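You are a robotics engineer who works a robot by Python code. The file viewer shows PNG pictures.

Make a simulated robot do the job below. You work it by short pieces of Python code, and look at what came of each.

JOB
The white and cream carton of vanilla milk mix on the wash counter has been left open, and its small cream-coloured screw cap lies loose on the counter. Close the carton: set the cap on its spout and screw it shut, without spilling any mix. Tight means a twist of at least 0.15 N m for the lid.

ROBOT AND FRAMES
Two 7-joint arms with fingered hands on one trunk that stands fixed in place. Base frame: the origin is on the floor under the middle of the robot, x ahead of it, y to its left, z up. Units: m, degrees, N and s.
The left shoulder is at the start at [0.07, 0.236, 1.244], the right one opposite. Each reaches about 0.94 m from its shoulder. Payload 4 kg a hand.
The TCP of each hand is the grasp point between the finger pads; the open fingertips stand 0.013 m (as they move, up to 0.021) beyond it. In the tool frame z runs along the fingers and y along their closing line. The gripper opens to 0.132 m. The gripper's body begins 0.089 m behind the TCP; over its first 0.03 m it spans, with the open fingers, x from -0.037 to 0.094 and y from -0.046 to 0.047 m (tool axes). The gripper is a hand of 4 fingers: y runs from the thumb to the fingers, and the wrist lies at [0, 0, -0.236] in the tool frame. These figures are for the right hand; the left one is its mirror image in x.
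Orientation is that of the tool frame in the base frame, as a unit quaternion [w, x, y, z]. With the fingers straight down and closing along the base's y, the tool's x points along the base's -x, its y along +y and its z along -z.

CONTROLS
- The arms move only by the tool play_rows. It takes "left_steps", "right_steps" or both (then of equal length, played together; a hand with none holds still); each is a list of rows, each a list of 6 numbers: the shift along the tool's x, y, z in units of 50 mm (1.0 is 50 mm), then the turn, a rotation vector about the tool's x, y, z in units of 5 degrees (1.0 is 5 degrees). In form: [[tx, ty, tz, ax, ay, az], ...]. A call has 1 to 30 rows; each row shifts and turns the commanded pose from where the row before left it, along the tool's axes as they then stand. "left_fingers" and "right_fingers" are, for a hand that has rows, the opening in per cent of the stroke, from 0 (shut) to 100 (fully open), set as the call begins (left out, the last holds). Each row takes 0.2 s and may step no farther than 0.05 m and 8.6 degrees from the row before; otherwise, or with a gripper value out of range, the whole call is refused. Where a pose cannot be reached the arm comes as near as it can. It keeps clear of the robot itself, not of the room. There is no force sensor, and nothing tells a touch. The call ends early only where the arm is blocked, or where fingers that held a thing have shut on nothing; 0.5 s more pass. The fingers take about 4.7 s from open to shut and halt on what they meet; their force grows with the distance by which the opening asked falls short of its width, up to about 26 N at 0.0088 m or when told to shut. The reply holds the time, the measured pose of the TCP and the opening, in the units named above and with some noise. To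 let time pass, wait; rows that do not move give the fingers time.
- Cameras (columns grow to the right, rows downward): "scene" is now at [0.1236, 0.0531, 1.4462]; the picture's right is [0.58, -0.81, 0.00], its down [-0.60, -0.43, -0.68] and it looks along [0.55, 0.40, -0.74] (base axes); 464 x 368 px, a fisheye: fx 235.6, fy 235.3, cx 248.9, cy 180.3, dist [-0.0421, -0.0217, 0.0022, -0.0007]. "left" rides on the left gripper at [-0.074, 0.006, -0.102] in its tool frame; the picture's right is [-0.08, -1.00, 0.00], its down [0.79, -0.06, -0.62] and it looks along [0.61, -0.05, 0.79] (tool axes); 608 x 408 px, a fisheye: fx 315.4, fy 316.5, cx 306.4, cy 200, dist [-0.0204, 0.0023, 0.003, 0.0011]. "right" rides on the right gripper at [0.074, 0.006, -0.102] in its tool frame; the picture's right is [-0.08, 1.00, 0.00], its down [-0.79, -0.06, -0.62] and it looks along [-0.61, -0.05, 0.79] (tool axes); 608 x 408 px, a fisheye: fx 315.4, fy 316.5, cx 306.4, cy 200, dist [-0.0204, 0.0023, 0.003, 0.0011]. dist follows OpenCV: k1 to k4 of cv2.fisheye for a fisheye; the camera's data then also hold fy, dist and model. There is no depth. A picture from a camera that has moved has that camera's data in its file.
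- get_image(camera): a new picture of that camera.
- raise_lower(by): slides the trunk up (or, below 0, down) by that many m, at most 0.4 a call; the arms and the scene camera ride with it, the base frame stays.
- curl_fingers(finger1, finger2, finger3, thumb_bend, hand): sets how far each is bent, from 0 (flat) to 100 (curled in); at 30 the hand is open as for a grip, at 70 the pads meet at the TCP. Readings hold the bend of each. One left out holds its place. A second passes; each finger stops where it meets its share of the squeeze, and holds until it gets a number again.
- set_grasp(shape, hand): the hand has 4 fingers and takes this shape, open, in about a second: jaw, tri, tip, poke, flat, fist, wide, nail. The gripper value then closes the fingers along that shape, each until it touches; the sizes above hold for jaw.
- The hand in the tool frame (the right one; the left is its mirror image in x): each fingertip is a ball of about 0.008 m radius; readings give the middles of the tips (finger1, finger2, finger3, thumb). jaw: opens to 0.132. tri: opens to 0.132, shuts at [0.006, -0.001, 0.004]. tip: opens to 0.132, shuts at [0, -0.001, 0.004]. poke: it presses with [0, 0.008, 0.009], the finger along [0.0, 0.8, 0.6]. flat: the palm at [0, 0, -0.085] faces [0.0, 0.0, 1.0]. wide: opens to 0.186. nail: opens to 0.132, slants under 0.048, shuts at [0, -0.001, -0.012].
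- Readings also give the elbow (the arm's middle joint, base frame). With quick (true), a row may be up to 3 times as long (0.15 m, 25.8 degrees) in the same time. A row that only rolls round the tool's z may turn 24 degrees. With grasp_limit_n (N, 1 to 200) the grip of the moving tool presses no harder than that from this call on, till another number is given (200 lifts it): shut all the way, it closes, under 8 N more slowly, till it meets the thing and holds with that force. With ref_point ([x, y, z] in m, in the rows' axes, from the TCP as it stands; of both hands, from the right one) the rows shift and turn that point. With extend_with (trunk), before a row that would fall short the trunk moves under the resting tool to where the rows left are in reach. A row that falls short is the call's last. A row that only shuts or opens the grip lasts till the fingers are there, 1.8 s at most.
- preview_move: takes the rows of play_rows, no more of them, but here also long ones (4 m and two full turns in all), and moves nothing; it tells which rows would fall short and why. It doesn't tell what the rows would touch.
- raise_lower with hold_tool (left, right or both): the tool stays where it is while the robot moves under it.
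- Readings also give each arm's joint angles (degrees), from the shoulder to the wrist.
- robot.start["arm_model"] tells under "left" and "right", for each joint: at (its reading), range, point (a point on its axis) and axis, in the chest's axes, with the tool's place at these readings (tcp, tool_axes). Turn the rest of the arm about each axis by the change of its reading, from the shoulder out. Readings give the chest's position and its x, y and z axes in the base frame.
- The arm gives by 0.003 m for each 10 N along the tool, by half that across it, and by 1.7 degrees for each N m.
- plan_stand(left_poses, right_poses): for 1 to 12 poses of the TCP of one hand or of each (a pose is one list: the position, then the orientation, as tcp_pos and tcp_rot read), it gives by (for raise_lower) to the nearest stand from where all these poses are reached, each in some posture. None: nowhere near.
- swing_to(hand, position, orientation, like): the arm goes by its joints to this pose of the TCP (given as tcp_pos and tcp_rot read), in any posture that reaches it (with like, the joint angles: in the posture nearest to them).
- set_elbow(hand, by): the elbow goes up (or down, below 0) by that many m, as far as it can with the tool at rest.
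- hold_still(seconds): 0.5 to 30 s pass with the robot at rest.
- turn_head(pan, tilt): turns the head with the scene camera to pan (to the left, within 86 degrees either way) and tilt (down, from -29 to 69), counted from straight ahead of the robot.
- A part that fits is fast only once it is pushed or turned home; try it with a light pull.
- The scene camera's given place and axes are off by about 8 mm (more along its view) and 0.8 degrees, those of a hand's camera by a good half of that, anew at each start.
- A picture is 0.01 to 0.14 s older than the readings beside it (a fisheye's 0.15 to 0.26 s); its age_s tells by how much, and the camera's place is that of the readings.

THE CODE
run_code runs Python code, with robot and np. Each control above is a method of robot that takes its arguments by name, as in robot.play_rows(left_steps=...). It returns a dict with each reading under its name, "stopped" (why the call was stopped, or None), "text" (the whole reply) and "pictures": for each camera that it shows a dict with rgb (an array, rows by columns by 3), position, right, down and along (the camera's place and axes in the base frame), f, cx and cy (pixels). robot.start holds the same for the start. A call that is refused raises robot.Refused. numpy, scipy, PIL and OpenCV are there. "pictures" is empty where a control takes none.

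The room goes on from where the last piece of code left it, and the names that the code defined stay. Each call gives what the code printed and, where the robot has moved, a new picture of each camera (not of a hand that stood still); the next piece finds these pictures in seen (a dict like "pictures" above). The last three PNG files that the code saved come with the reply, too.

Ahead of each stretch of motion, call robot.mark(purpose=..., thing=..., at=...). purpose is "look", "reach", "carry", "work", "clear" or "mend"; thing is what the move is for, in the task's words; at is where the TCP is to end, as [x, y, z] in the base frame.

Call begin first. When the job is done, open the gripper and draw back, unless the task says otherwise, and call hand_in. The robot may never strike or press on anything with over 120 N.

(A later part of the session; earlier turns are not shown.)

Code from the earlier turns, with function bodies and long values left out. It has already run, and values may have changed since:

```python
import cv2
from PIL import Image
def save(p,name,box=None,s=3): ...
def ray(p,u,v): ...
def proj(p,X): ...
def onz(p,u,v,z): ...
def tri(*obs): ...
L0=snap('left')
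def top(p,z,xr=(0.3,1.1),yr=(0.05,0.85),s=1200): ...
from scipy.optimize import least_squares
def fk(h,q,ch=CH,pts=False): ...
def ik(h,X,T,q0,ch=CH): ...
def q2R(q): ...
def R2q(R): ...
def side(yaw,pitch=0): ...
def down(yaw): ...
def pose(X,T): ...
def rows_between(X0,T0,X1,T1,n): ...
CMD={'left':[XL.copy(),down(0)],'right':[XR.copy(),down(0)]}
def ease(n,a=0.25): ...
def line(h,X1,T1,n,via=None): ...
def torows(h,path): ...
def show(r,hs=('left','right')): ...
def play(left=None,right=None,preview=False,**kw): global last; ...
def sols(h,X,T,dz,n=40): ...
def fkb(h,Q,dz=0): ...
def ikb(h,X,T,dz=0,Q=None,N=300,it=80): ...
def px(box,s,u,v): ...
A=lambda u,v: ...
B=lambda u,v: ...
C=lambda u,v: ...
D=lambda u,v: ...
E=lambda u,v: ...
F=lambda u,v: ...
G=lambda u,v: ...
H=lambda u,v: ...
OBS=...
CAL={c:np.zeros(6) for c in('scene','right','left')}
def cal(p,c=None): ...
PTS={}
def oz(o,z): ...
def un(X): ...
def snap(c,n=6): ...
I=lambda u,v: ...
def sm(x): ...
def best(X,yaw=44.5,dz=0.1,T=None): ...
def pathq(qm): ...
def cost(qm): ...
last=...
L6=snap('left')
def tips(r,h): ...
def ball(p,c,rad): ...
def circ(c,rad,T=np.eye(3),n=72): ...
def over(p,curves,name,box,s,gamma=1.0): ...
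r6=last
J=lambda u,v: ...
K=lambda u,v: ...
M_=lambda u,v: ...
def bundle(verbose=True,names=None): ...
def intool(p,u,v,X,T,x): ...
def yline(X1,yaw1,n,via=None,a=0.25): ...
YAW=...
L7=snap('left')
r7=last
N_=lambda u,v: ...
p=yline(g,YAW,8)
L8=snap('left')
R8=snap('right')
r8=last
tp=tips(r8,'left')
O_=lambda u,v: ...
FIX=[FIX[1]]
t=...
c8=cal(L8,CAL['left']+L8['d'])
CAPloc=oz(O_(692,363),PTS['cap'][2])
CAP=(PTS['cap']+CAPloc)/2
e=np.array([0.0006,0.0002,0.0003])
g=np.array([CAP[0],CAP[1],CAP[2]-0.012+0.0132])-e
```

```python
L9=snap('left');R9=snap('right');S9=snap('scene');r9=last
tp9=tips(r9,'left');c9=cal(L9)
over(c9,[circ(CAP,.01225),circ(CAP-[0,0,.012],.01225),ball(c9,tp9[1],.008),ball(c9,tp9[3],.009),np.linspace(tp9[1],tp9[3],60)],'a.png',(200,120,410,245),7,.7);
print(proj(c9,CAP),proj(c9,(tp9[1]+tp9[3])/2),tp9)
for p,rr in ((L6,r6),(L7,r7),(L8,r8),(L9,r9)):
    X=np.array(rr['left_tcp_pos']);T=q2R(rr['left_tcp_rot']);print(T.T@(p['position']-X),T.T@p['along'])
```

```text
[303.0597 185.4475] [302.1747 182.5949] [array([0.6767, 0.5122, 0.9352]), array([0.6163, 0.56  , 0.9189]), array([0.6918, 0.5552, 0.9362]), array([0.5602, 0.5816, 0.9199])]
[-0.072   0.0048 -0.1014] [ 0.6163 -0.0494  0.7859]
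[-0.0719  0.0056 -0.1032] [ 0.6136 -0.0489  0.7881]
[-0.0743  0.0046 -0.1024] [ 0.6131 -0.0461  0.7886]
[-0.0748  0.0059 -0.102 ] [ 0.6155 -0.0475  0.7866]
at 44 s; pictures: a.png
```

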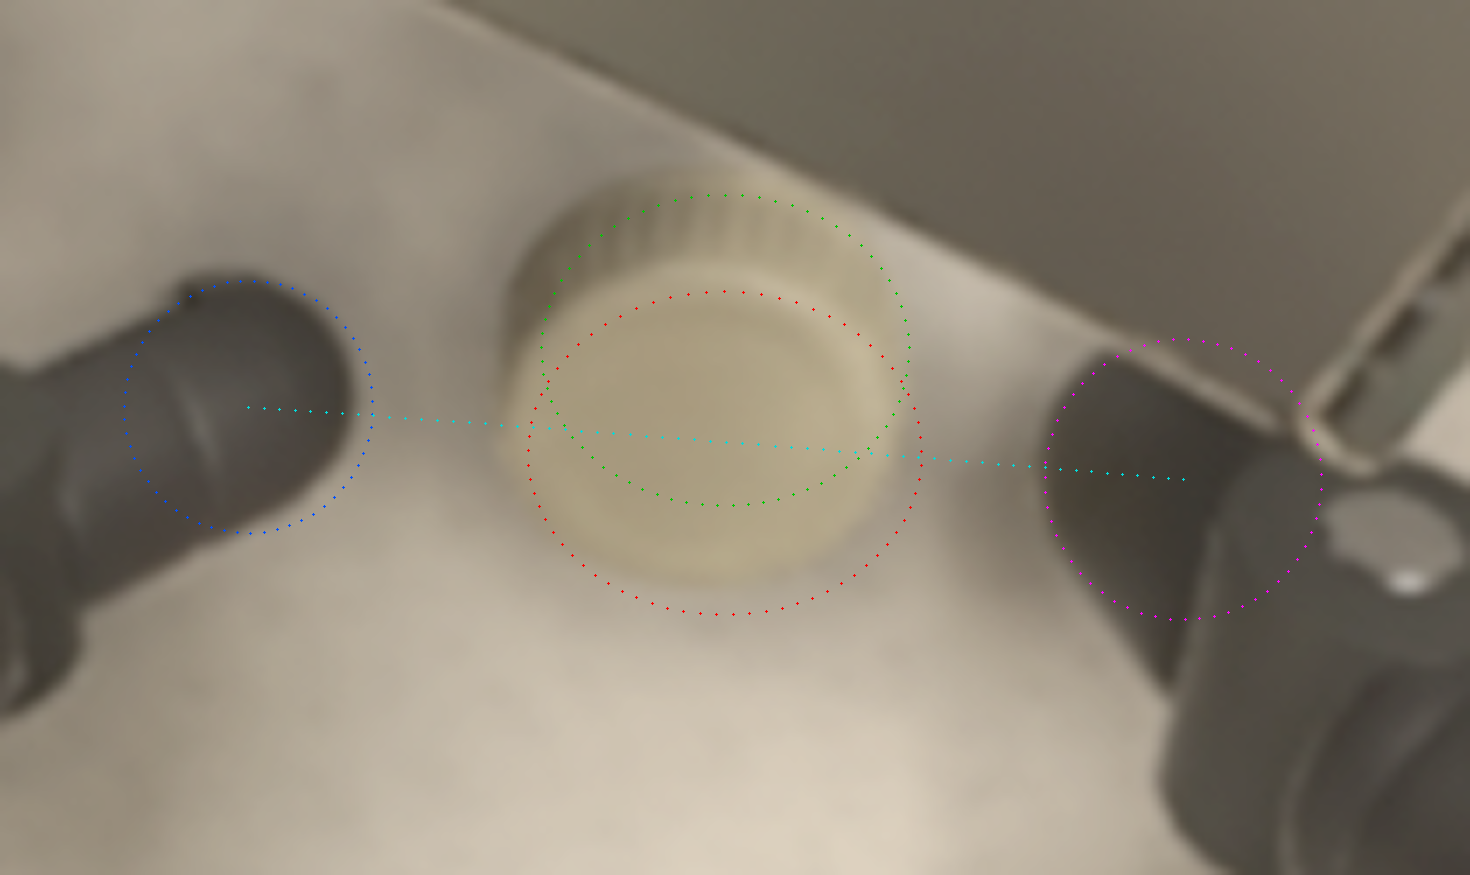

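```python
g=CMD['left'][0]+[0,0,-0.0022]
r=play(yline(g,YAW,2))
L10=snap('left');r10=last
def shift(a,b,box):
    ga=cv2.cvtColor(a['rgb'],cv2.COLOR_RGB2GRAY).astype(np.float32);gb=cv2.cvtColor(b['rgb'],cv2.COLOR_RGB2GRAY).astype(np.float32)
    t=ga[box[1]:box[3],box[0]:box[2]];M=np.array([[1,0,box[0]],[0,1,box[1]]],np.float32)
    cc,M=cv2.findTransformECC(t,gb,M,cv2.MOTION_TRANSLATION,(3,200,1e-6),None,3);return M[:,2]-box[:2],cc
print(shift(L9,L10,(262,160,335,210)),'expected',proj(c9,CAP+[0,0,.0022])-proj(c9,CAP))
print(shift(L9,L10,(215,255,260,290)),'expected',proj(c9,PTS['spoon']+[0,0,.0022])-proj(c9,PTS['spoon']))
print(shift(L9,L10,(200,150,258,205)))
save(L10,'a.png',(200,120,410,245),7)
```

```text
t 44.5 stopped None chest [0.0056, 0.0034, 1.3428]
left [0.5887 0.5704 0.9236] err mm [ 1.5 -0.2  3.1] deg [ 0.    0.   -0.12] open 0.0425 [1.0, 58.0, 1.0, 57.0] 
   q [88.5, 47.5, -117.9, 42.5, -68.6, 20.1, 68.6] elbow [0.3257, 0.4726, 1.3243] 
   tips [[-0.0235, 0.1032, -0.0115], [-0.0005, 0.0277, 0.0049], [0.0221, 0.1021, -0.0126], [0.0004, -0.031, 0.0031]]
right [0.7053 0.2146 1.0647] err mm [-1.2 -1.9  3.2] deg [ 0.1  -0.06 -0.09] open 0.0537 [56.0, 56.0, 56.0, 52.0] 
   q [52.3, 0.4, -91.5, 68.4, 38.8, -27.8, 140.5] elbow [0.3432, -0.2069, 1.1324] 
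   tips [[0.0222, 0.0326, 0.0051], [-0.0001, 0.0323, 0.0056], [-0.023, 0.0319, 0.0052], [0.0001, -0.0399, 0.0032]]
(array([1.0933, 2.4126]), 0.9861762518865317) expected [-0.0121  2.9668]
(array([-0.1244,  2.0417]), 0.9848545179677181) expected [-0.3929  2.7281]
(array([0.6937, 0.2013]), 0.9978523327281353)
at 44 s; pictures: scene, right, a.png
```

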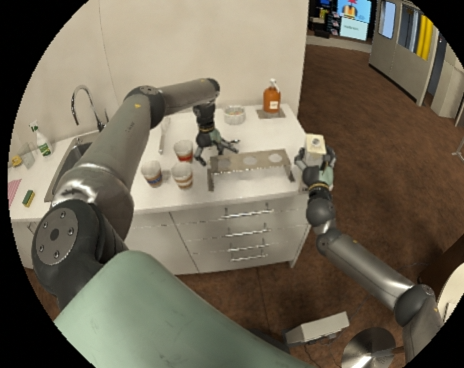

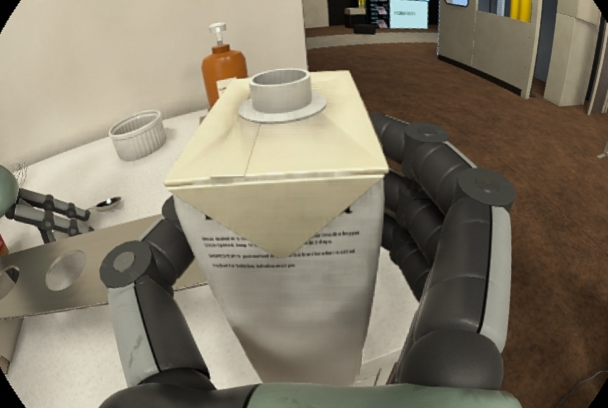

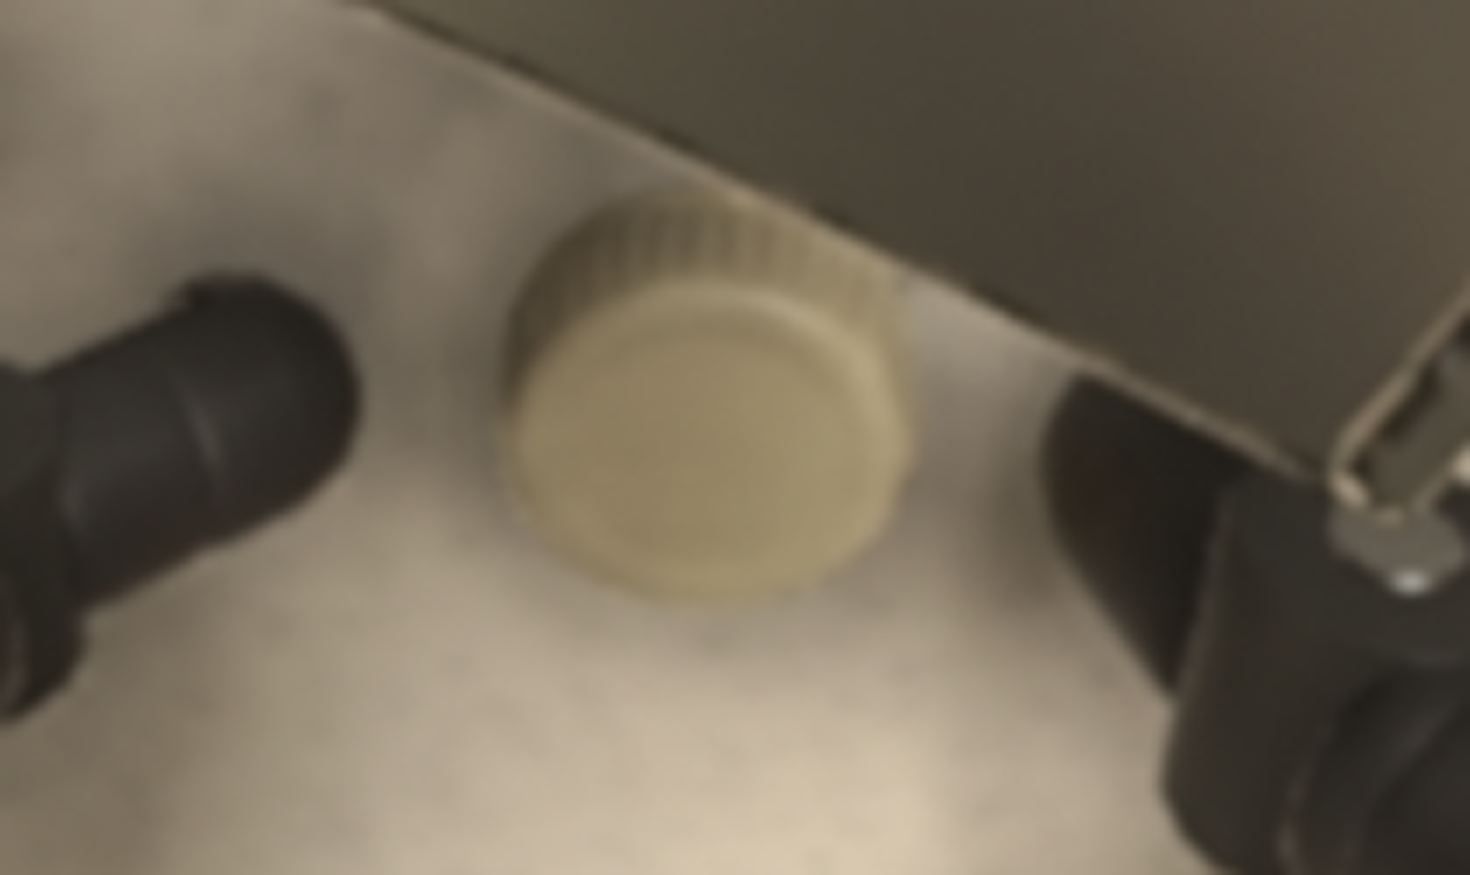

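```python
R10=snap('right')
def hp(p):
    g=np.log(cv2.cvtColor(p['rgb'],cv2.COLOR_RGB2GRAY).astype(np.float32)+20);return g-cv2.GaussianBlur(g,(0,0),5)
def shift(a,b,box):
    ga,gb=hp(a),hp(b)
    t=ga[box[1]:box[3],box[0]:box[2]].copy();m=10
    x0,y0=max(0,box[0]-m),max(0,box[1]-m)
    res=cv2.matchTemplate(gb[y0:box[3]+m,x0:box[2]+m],t,cv2.TM_CCOEFF_NORMED);loc=cv2.minMaxLoc(res)[3]
    M=np.array([[1,0,x0+loc[0]],[0,1,y0+loc[1]]],np.float32)
    cc,M=cv2.findTransformECC(t,gb,M,cv2.MOTION_TRANSLATION,(3,200,1e-6),None,3);return M[:,2]-box[:2],cc
feats=[((385,178),10,.985),((300,190),24,.922),((238,273),14,.912),((60,340),24,.95),((505,358),16,.99),((560,85),22,.93),((585,262),18,.94),((590,170),14,.96),((110,100),30,.91),((300,300),30,.91)]
obs=[]
for (u,v),w,z in feats:
    try:
        box=(u-w,v-w,u+w,v+w) if z!=.985 else (u-12,v-12,u+12,v+4)
        s,cc=shift(L9,L10,box);print((u,v),s,round(cc,3));obs.append((onz(c9,u,v,z),np.array([u,v])+s))
    except Exception as ex: print((u,v),'fail')
res=least_squares(lambda x:np.concatenate([proj(cal(c9,x),X)-uv for X,uv in obs]),np.zeros(6),loss='soft_l1',f_scale=.3,x_scale=.001)
Mx=np.column_stack([c9['right'],c9['down'],c9['along']]);print(Mx@res.x[:3]*1000,np.degrees(Mx@res.x[3:]),res.fun.round(2))
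print('right view',shift(R9,R10,(30,195,90,235)),'expected',proj(cal(R9),tp9[0]-[0,0,.0022])-proj(cal(R9),tp9[0]))
```

```text
(385, 178) [4.3372 7.1384] 0.879
(300, 190) [1.1924 2.795 ] 0.932
(238, 273) [-0.2006  2.0121] 0.936
(60, 340) [0.3689 1.4278] 0.978
(505, 358) [0.816  3.4373] 0.964
(560, 85) [3.6954 2.0313] 0.972
(585, 262) [1.867  2.9855] 0.966
(590, 170) [3.3785 4.021 ] 0.866
(110, 100) [-0.9261  1.5677] 0.853
(300, 300) [0.5714 1.9213] 0.942
[ 0.256  -0.4641 -2.0066] [ 0.0838 -0.1285  0.037 ] [-0.16  0.09 -0.04 -0.    0.62  0.16 -0.5  -0.3   0.54  0.06  0.01  0.5  -0.35 -0.62  0.06 -0.28 -0.   -0.16  0.1   0.12]
right view (array([0.8401, 0.1243]), 0.9919153420077473) expected [0.7982 1.3173]
at 44 s; pictures: none, as the robot has not moved
```

```python
# nominal mounts in tool frames
def mount(h):
    s=-1 if h=='left' else 1
    al=np.array([-0.6145*s,-0.0485,0.7873]);dn=np.array([-0.785*s,-0.0607,-0.6166]);al/=np.linalg.norm(al);dn-=al*(dn@al);dn/=np.linalg.norm(dn)
    return dict(position=np.array([0.074*s,0.006,-0.102]),right=np.cross(dn,al),down=dn,along=al)
def toolcam(p): q=dict(p);q.update(mount(p['cam']));return q
def edgepts(p,c,rad,angs,dark=True,w=9):
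    g=cv2.GaussianBlur(cv2.cvtColor(p['rgb'],cv2.COLOR_RGB2GRAY).astype(np.float32),(0,0),.6);out=[]
    from scipy.ndimage import map_coordinates
    for a in np.radians(angs):
        rs=np.arange(rad-w,rad+w,.1);v=map_coordinates(g,[c[1]+rs*np.sin(a),c[0]+rs*np.cos(a)],order=3);d=np.gradient(v)
        i=np.argmax(d if dark else -d);out.append((c[0]+rs[i]*np.cos(a),c[1]+rs[i]*np.sin(a)))
    return np.array(out)
SIL=[(edgepts(L0,(133,128),17,range(-70,21,10),w=5),[-0.023,0.074,0.005],0),(edgepts(L0,(141,173),16,range(-60,11,10),w=5),[0,0.074,0.005],0),(edgepts(L6,(150,212),15,range(-60,11,10),w=5),[0.023,0.074,0.005],0),
(edgepts(L6,(456,194),18,range(170,271,10),w=5),[0,-0.076,0.004],1),(edgepts(L8,(233,177),17,range(-70,61,10),w=5),[0,0.0292,0.005],0),(edgepts(L8,(367,186),19,range(150,261,10),w=5),[0,-0.0312,0.004],1),
(edgepts(L8,(65,145),15,range(-80,1,10),w=5),[-0.023,0.1025,-0.0117],0)]
tl=toolcam(L8)
def f(x):
    c=cal(tl,x[:6]);out=[]
    for pts,X,k in SIL:
        for u,v in pts:
            o,d=ray(c,u,v);out.append((np.linalg.norm(np.cross(np.array(X)-o,d))-x[6+k])/0.0005)
    return np.r_[out,x[:3]/[.003,.003,.006],(x[3:6]-CAL['left'][3:])/np.radians(.2),(x[6:]-[.008,.009])/.0007]
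res=least_squares(f,np.r_[CAL['left'],.008,.009],x_scale=.001);print(res.x[:3]*1000,np.degrees(res.x[3:6]),res.x[6:],np.std(res.fun[:-8])*.5)
CLtool=res.x[:6]
P_=lambda p,u,v:(p,*px((200,120),7,u,v))
# cap top in the present tool frame, from the vertical run (commanded steps)
Xn=CMD['left'][0];Tn=down(YAW);ob=[]
for (p,u,v),Xc in ((N_(514,696),np.array([0.5882,0.5712,1.03])),(O_(692,363),np.array([0.5872,0.5721,0.9486])),(P_(L9,702,420),np.array([0.5872,0.5706,0.9227])),(P_(L10,710,441),Xn)):
    c=cal(toolcam(p),CLtool);c['position']=c['position']+Tn.T@(Xc-Xn);ob.append((c,u,v))
c=cal(toolcam(L6),CLtool);Rr=Tn.T@down(44.5)
for k in('position','right','down','along'):c[k]=Rr@c[k]
c['position']=c['position']+Tn.T@(np.array([0.59,0.565,1.095])-Xn)
print(tri(*ob),tri(*ob,(c,*J(487,390)[1:])))
for z in (-0.001,0.001,0.003,0.005):print(onz(ob[-1][0],*ob[-1][1:],z),onz(c,*J(487,390)[1:],z),onz(*ob[0],z))
```

```text
[ 2.846   1.1194 -7.0655] [ 0.1445  0.3943 -0.04  ] [0.0079 0.0092] 0.16436280233937284
(array([ 0.0043, -0.0011,  0.0097]), [0.0003111188670638058, 0.000934664696118803, 0.0002837978249542827, 0.000506379736444689]) (array([ 0.0008, -0.0008,  0.0037]), [0.0011006742615647413, 0.0009804590656537213, 0.0007622520369733975, 0.0008793072115180179, 0.000523634673244167])
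[-0.0034 -0.0011 -0.001 ] [ 0.0014 -0.0001 -0.001 ] [ 0.0002 -0.001  -0.001 ]
[-0.002  -0.0012  0.001 ] [ 0.0009 -0.0003  0.001 ] [ 0.0009 -0.0011  0.001 ]
[-0.0006 -0.0013  0.003 ] [ 0.0004 -0.0006  0.003 ] [ 0.0016 -0.0011  0.003 ]
[ 0.0008 -0.0013  0.005 ] [-0.     -0.0008  0.005 ] [ 0.0024 -0.0012  0.005 ]
at 44 s; pictures: none, as the robot has not moved
```

```python
g=CMD['left'][0]+[0,0,-0.0026]
r=play(yline(g,YAW,2))
L11=snap('left');r11=last
def motion(a,b):
    obs=[];ca=cal(a)
    for (u,v),w,z in feats:
        try:
            box=(u-w,v-w,u+w,v+w) if z!=.985 else (u-8,v-8,u+16,v+8)
            s,cc=shift(a,b,box)
            if cc>.8: obs.append((onz(ca,u,v,z),np.array([u,v])+s))
        except Exception as ex: pass
    res=least_squares(lambda x:np.concatenate([proj(cal(ca,x),X)-uv for X,uv in obs]),np.zeros(6),loss='soft_l1',f_scale=.3,x_scale=.001)
    print(Mx@res.x[:3]*1000,np.degrees(Mx@res.x[3:]),res.fun.std())
motion(L10,L11);print(shift(L10,L11,(276,170,324,214)),shift(L10,L11,(200,150,258,205)))
save(L11,'a.png',(200,120,410,245),7)
```

```text
t 45.3 stopped None chest [0.0051, 0.0019, 1.3422]
left [0.5884 0.5705 0.9236] err mm [ 1.2 -0.1  5.7] deg [-0.19 -0.13 -0.02] open 0.0432 [1.0, 58.0, 1.0, 57.0] 
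   q [88.4, 47.4, -117.9, 42.2, -68.5, 20.3, 68.4] elbow [0.3223, 0.4726, 1.321] 
   tips [[-0.0235, 0.1032, -0.0115], [0.0, 0.0291, 0.0053], [0.0221, 0.1021, -0.0126], [0.0004, -0.031, 0.0031]]
right [0.7059 0.2131 1.0635] err mm [-0.6 -3.4  2. ] deg [-0.   -0.    0.01] open 0.0538 [56.0, 56.0, 56.0, 52.0] 
   q [52.2, 0.3, -91.5, 68.3, 38.7, -27.8, 140.6] elbow [0.3432, -0.2069, 1.1324] 
   tips [[0.0222, 0.0326, 0.0051], [-0.0003, 0.03, 0.0051], [-0.023, 0.0314, 0.0046], [0.0001, -0.0399, 0.0032]]
[-0.3687  0.2546  0.1443] [-0.1202 -0.116  -0.013 ] 0.225602857562593
(array([-0.1247,  0.1745]), 0.9802118234768917) (array([-0.1731, -0.1226]), 0.9963693320781861)
at 45 s; pictures: scene, right, a.png
```

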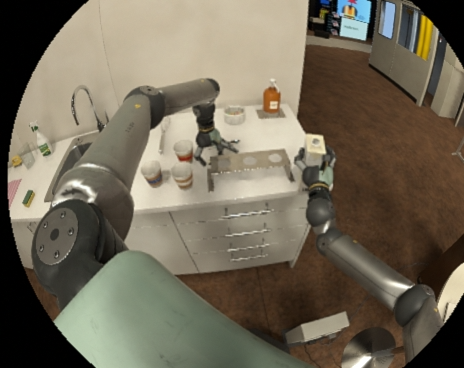

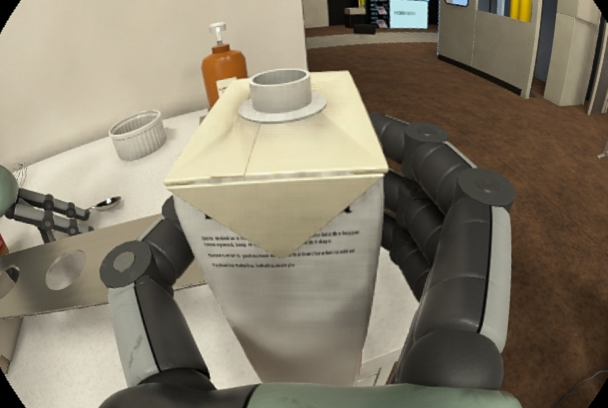

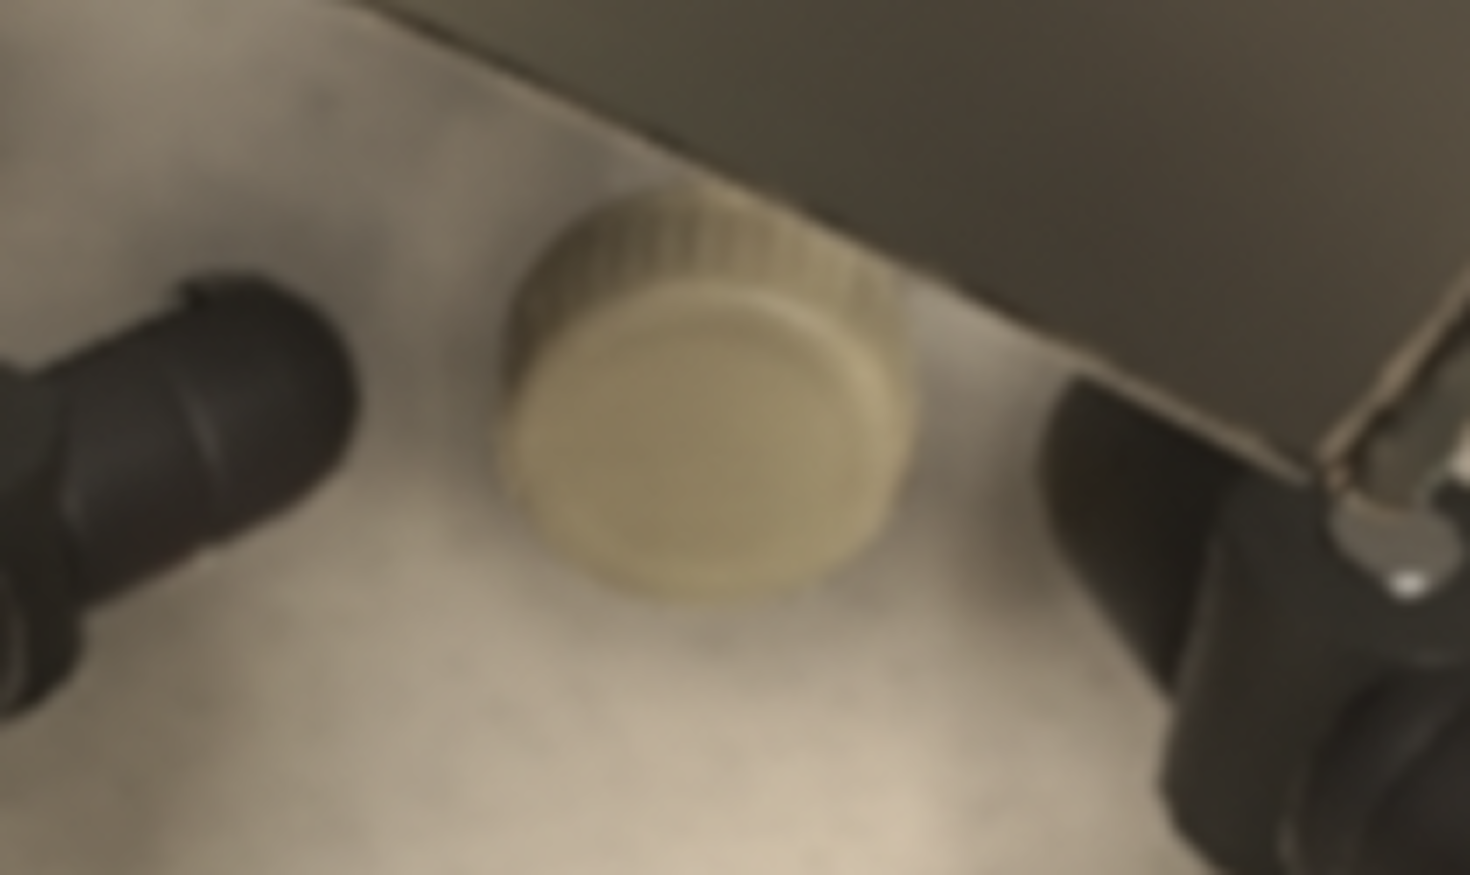

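```python
g=CMD['left'][0].copy();g[2]=0.9211;g+=down(YAW)[:,0]*(-0.0013)
p=yline(g,YAW,2)
r=play(p)
r=play([p[-1]]*5,left_fingers=0,grasp_limit_n=20)
L12=snap('left');r12=last
ct=cal(toolcam(L12),CLtool)
over(ct,[circ([0,-.001,.001],.0125),circ([0,-.001,.013],.0127)],'a.png',(200,120,410,245),7);
```

```text
t 46.0 stopped None chest [0.0042, 0.0042, 1.3414]
left [0.587  0.5709 0.9238] err mm [0.2 1.5 2.7] deg [-0.07  0.09 -0.12] open 0.0409 [1.0, 57.0, 1.0, 58.0] 
   q [88.7, 48.1, -117.6, 43.5, -68.7, 19.5, 68.8] elbow [0.3215, 0.4727, 1.3247] 
   tips [[-0.0235, 0.1032, -0.0115], [0.0001, 0.0307, 0.0048], [0.0221, 0.1021, -0.0126], [-0.0003, -0.0299, 0.0047]]
right [0.7048 0.2148 1.063 ] err mm [-1.7 -1.7  1.5] deg [-0.   -0.    0.16] open 0.0538 [56.0, 56.0, 56.0, 52.0] 
   q [52.3, 0.4, -91.5, 68.4, 38.7, -27.9, 140.5] elbow [0.3464, -0.2102, 1.1292] 
   tips [[0.0222, 0.0326, 0.0051], [-0.0003, 0.03, 0.0051], [-0.023, 0.0314, 0.0046], [0.0001, -0.0399, 0.0032]]
t 48.5 stopped None chest [0.004, 0.0039, 1.3415]
left [0.586  0.5701 0.9232] err mm [-0.8  0.7  2.1] deg [-0.13  0.19 -0.12] open 0.0229 [22.0, 64.0, 22.0, 63.0] 
   q [88.6, 47.8, -117.7, 43.2, -68.8, 19.7, 68.7] elbow [0.3229, 0.4743, 1.323] 
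   tips [[-0.0227, 0.0822, 0.0022], [0.0004, 0.018, 0.0055], [0.0231, 0.0821, 0.0017], [0.0, -0.02, 0.0031]]
right [0.7052 0.214  1.0648] err mm [-1.3 -2.5  3.3] deg [-0.   -0.    0.16] open 0.0538 [56.0, 56.0, 56.0, 52.0] 
   q [52.3, 0.4, -91.5, 68.4, 38.8, -27.9, 140.5] elbow [0.3464, -0.2102, 1.1292] 
   tips [[0.0222, 0.0326, 0.0051], [-0.0003, 0.03, 0.0051], [-0.023, 0.0314, 0.0046], [0.0004, -0.0407, 0.0042]]
at 49 s; pictures: scene, right, left, a.png
```

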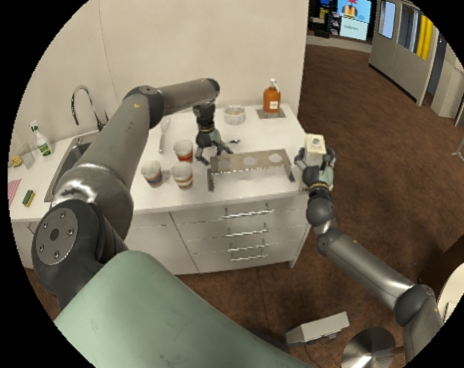

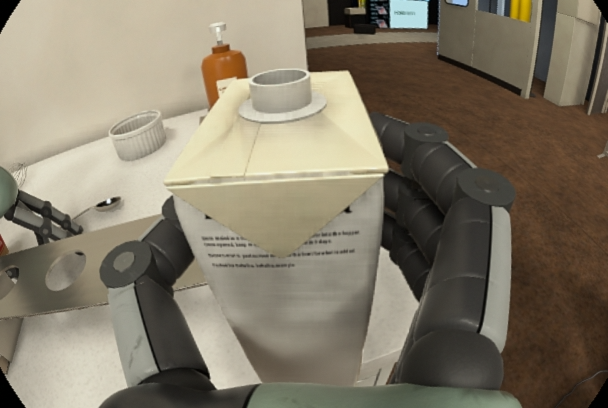

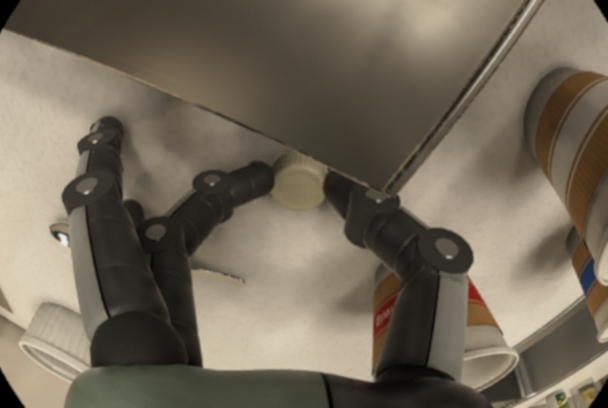

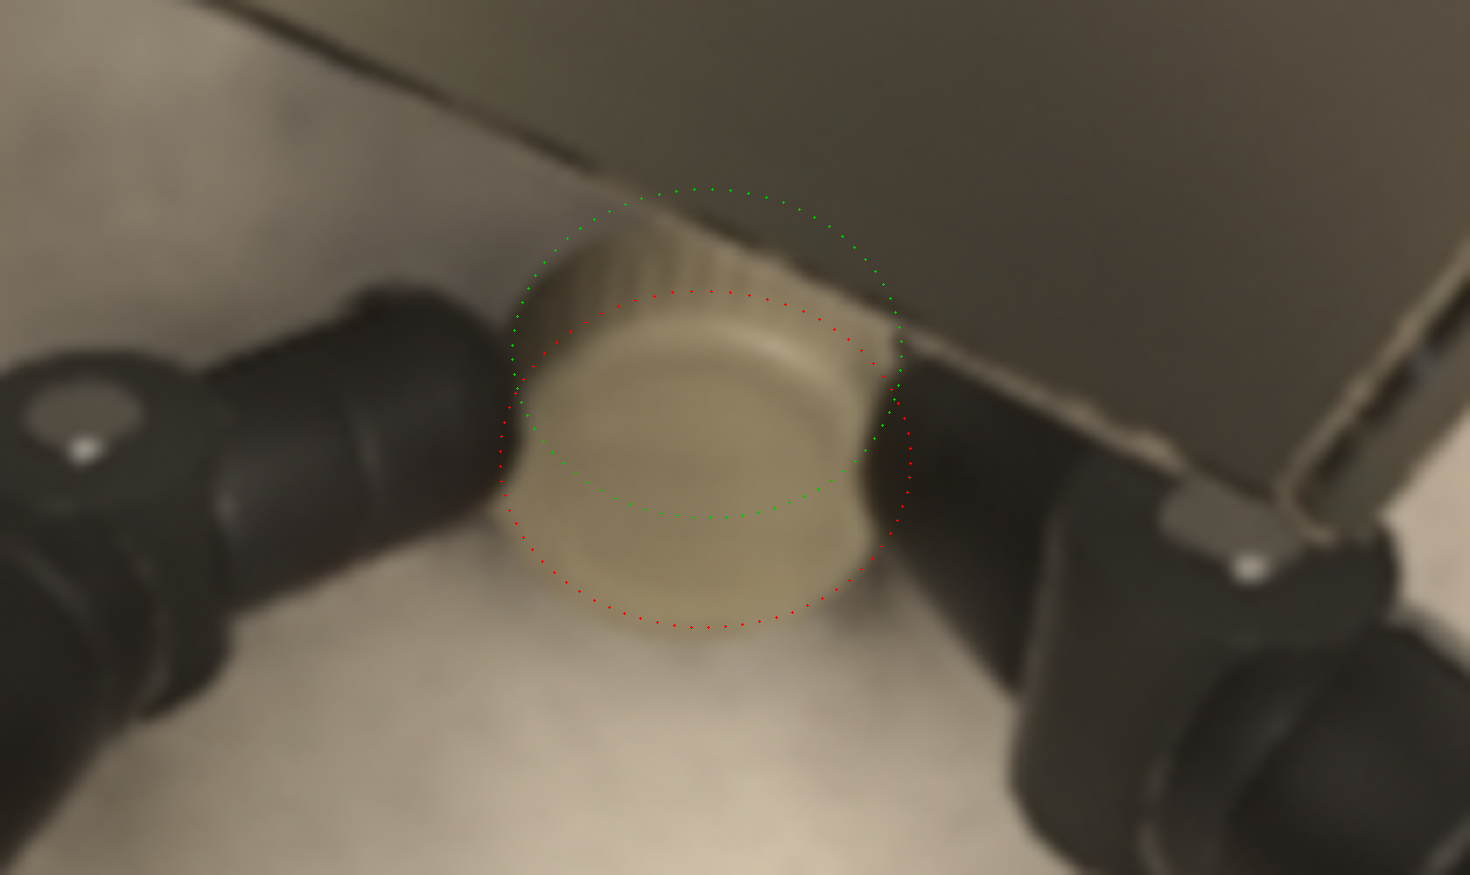

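```python
robot.mark(purpose='carry',thing='cap',at=[0.707,0.219,1.12])
r=play(yline(CMD['left'][0]+[0,0,0.02],YAW,4))
La=snap('left')
r=robot.curl_fingers(finger1=45,finger3=45,hand='left');last=r;show(r,['left'])
L13=snap('left')
ct=cal(toolcam(L13),CLtool)
Image.fromarray(np.vstack([over(cal(toolcam(p),CLtool),[circ([0.001,0,.001],.0125),circ([0.001,0,.013],.0127)],None,(200,135,410,225),7) for p in (La,L13)])).save('a.png')
```

```text
t 49.8 stopped None chest [0.0054, 0.0035, 1.3432]
left [0.5876 0.5695 0.9425] err mm [0.8 0.1 1.4] deg [-0.16  0.03 -0.12] open 0.0214 [27.0, 64.0, 27.0, 64.0] 
   q [90.9, 49.3, -117.0, 45.6, -70.8, 18.5, 68.7] elbow [0.3162, 0.4779, 1.3326] 
   tips [[-0.023, 0.0772, 0.0039], [0.0004, 0.018, 0.0055], [0.0228, 0.0762, 0.0045], [0.0003, -0.0214, 0.004]]
right [0.7054 0.2145 1.0647] err mm [-1.1 -2.   3.2] deg [-0.   -0.    0.16] open 0.0538 [56.0, 56.0, 56.0, 52.0] 
   q [52.3, 0.5, -91.5, 68.6, 38.8, -28.0, 140.4] elbow [0.3464, -0.2102, 1.1292] 
   tips [[0.0222, 0.0326, 0.0051], [-0.0003, 0.03, 0.0051], [-0.023, 0.0314, 0.0046], [0.0004, -0.0407, 0.0042]]
t 50.7 stopped None chest [0.0055, 0.0034, 1.3433]
left [0.5875 0.5694 0.9423] err mm [0.7 0.  1.2] deg [-0.07  0.09 -0.12] open 0.0757 [34.0, 64.0, 34.0, 64.0] 
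   q [90.9, 49.2, -117.0, 45.6, -70.8, 18.5, 68.7] elbow [0.3162, 0.4779, 1.3326] 
   tips [[-0.0229, 0.0672, 0.0054], [0.0004, 0.018, 0.0055], [0.0231, 0.0667, 0.006], [0.0003, -0.0214, 0.004]]
at 51 s; pictures: scene, right, left, a.png
```

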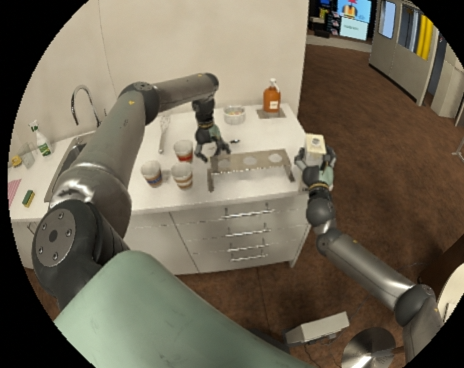

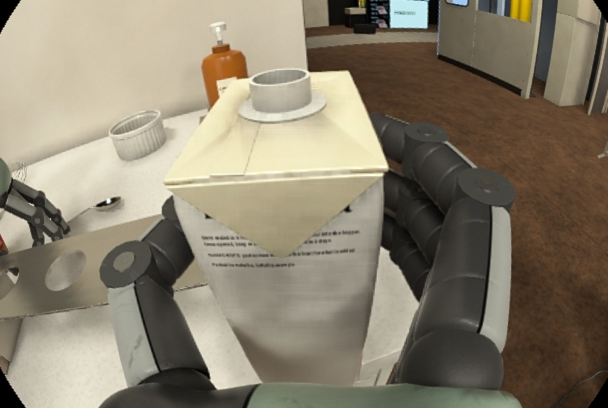

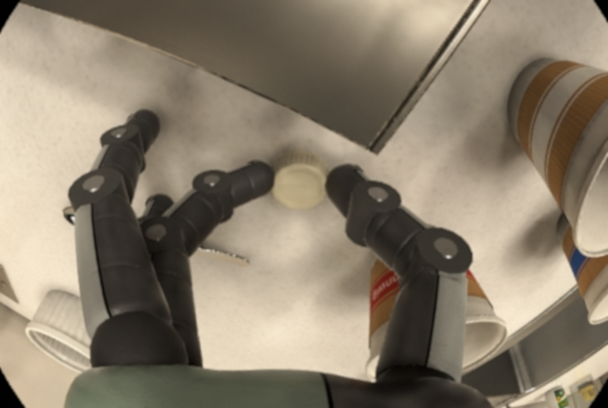

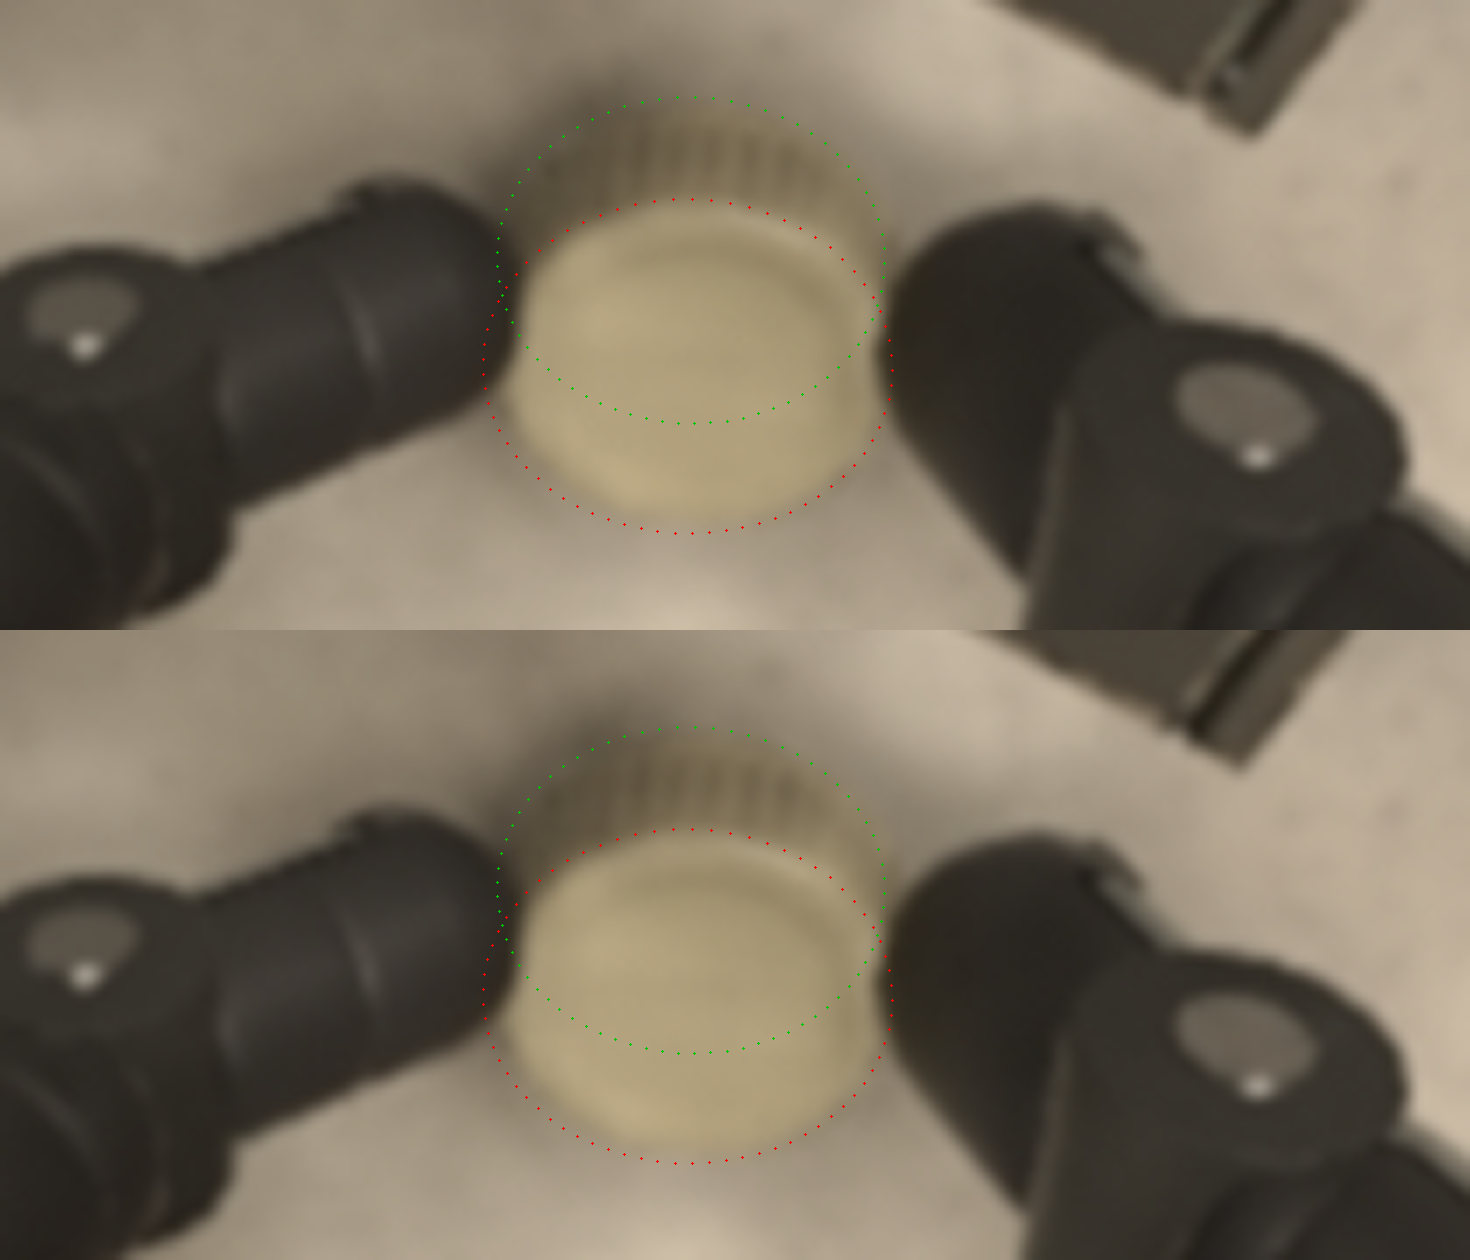

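```python
SP=PTS['spout']+[-0.1498,-0.0434,0]
X0=CMD['left'][0];X3=np.array([SP[0],SP[1],1.135]);c1=np.array([X0[0],X0[1],1.17]);c2=np.array([0.645,0.40,1.165])
p=[((1-s)**3*X0+3*s*(1-s)**2*c1+3*s*s*(1-s)*c2+s**3*X3,down(YAW)) for s in ease(22)]
print(np.array([x for x,_ in p]).round(3))
t=play(p,preview=True)
if 'every row' in t: r=play(p)
```

```text
[[0.587 0.569 0.946]
 [0.587 0.569 0.962]
 [0.588 0.567 0.984]
 [0.589 0.563 1.011]
 [0.591 0.556 1.037]
 [0.595 0.546 1.062]
 [0.599 0.533 1.082]
 [0.604 0.519 1.1  ]
 [0.61  0.502 1.114]
 [0.616 0.483 1.126]
 [0.624 0.462 1.135]
 [0.631 0.44  1.142]
 [0.639 0.416 1.146]
 [0.648 0.391 1.149]
 [0.657 0.364 1.15 ]
 [0.666 0.337 1.149]
 [0.676 0.308 1.147]
 [0.685 0.28  1.144]
 [0.694 0.256 1.141]
 [0.7   0.236 1.138]
 [0.705 0.224 1.136]
 [0.706 0.219 1.135]]
every row is in reach
left fingertips at the last pose, as now bent (base frame): [[0.761, 0.174, 1.13], [0.723, 0.213, 1.131], [0.777, 0.217, 1.13], [0.686, 0.226, 1.132]]
t 55.6 stopped None chest [0.0067, 0.0002, 1.3425]
left [0.7082 0.2195 1.1373] err mm [2.2 0.1 2.3] deg [-0.13  0.19 -0.12] open 0.0748 [35.0, 64.0, 35.0, 64.0] 
   q [112.3, 5.9, -139.2, 42.0, -74.7, 48.8, 102.4] elbow [0.3996, 0.2519, 1.4504] 
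   tips [[-0.0231, 0.0655, 0.0055], [0.0004, 0.018, 0.0055], [0.0228, 0.0655, 0.0065], [0.0003, -0.0214, 0.004]]
right [0.7055 0.2143 1.0647] err mm [-1.  -2.2  3.2] deg [-0.   -0.    0.01] open 0.0537 [56.0, 56.0, 56.0, 52.0] 
   q [52.3, 0.3, -91.5, 68.5, 38.8, -28.0, 140.3] elbow [0.3424, -0.2046, 1.1297] 
   tips [[0.0222, 0.0326, 0.0051], [-0.0003, 0.03, 0.0051], [-0.023, 0.0314, 0.0046], [0.0004, -0.0407, 0.0042]]
at 56 s; pictures: scene, right, left
```

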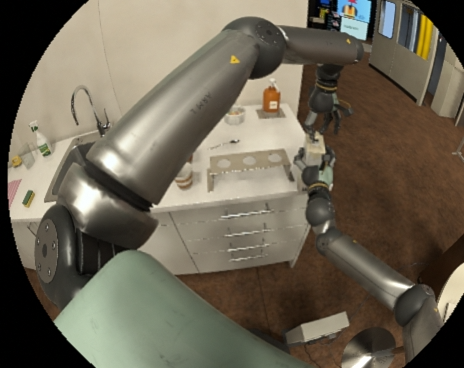

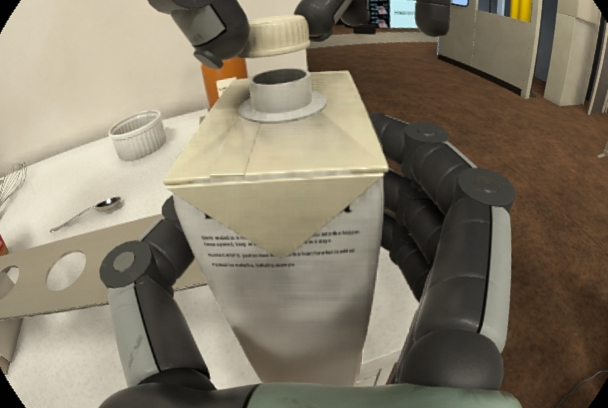

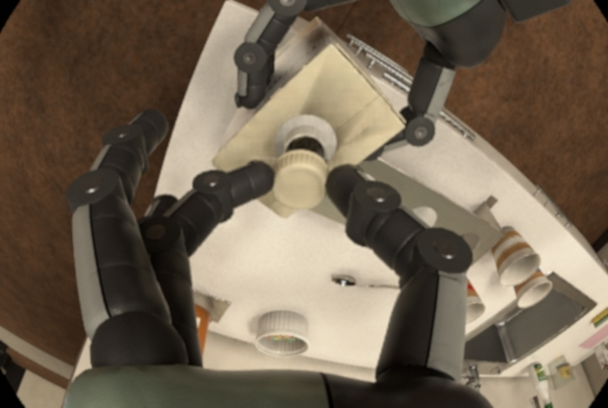

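```python
L14=snap('left');R14=snap('right');r14=last
save(R14,'a.png',(200,0,360,135),9)
save(L14,'b.png',(255,105,355,220),11)
save(L14,'c.png',(200,30,420,230),6)
```

```text
at 56 s; pictures: a.png, b.png, c.png
```

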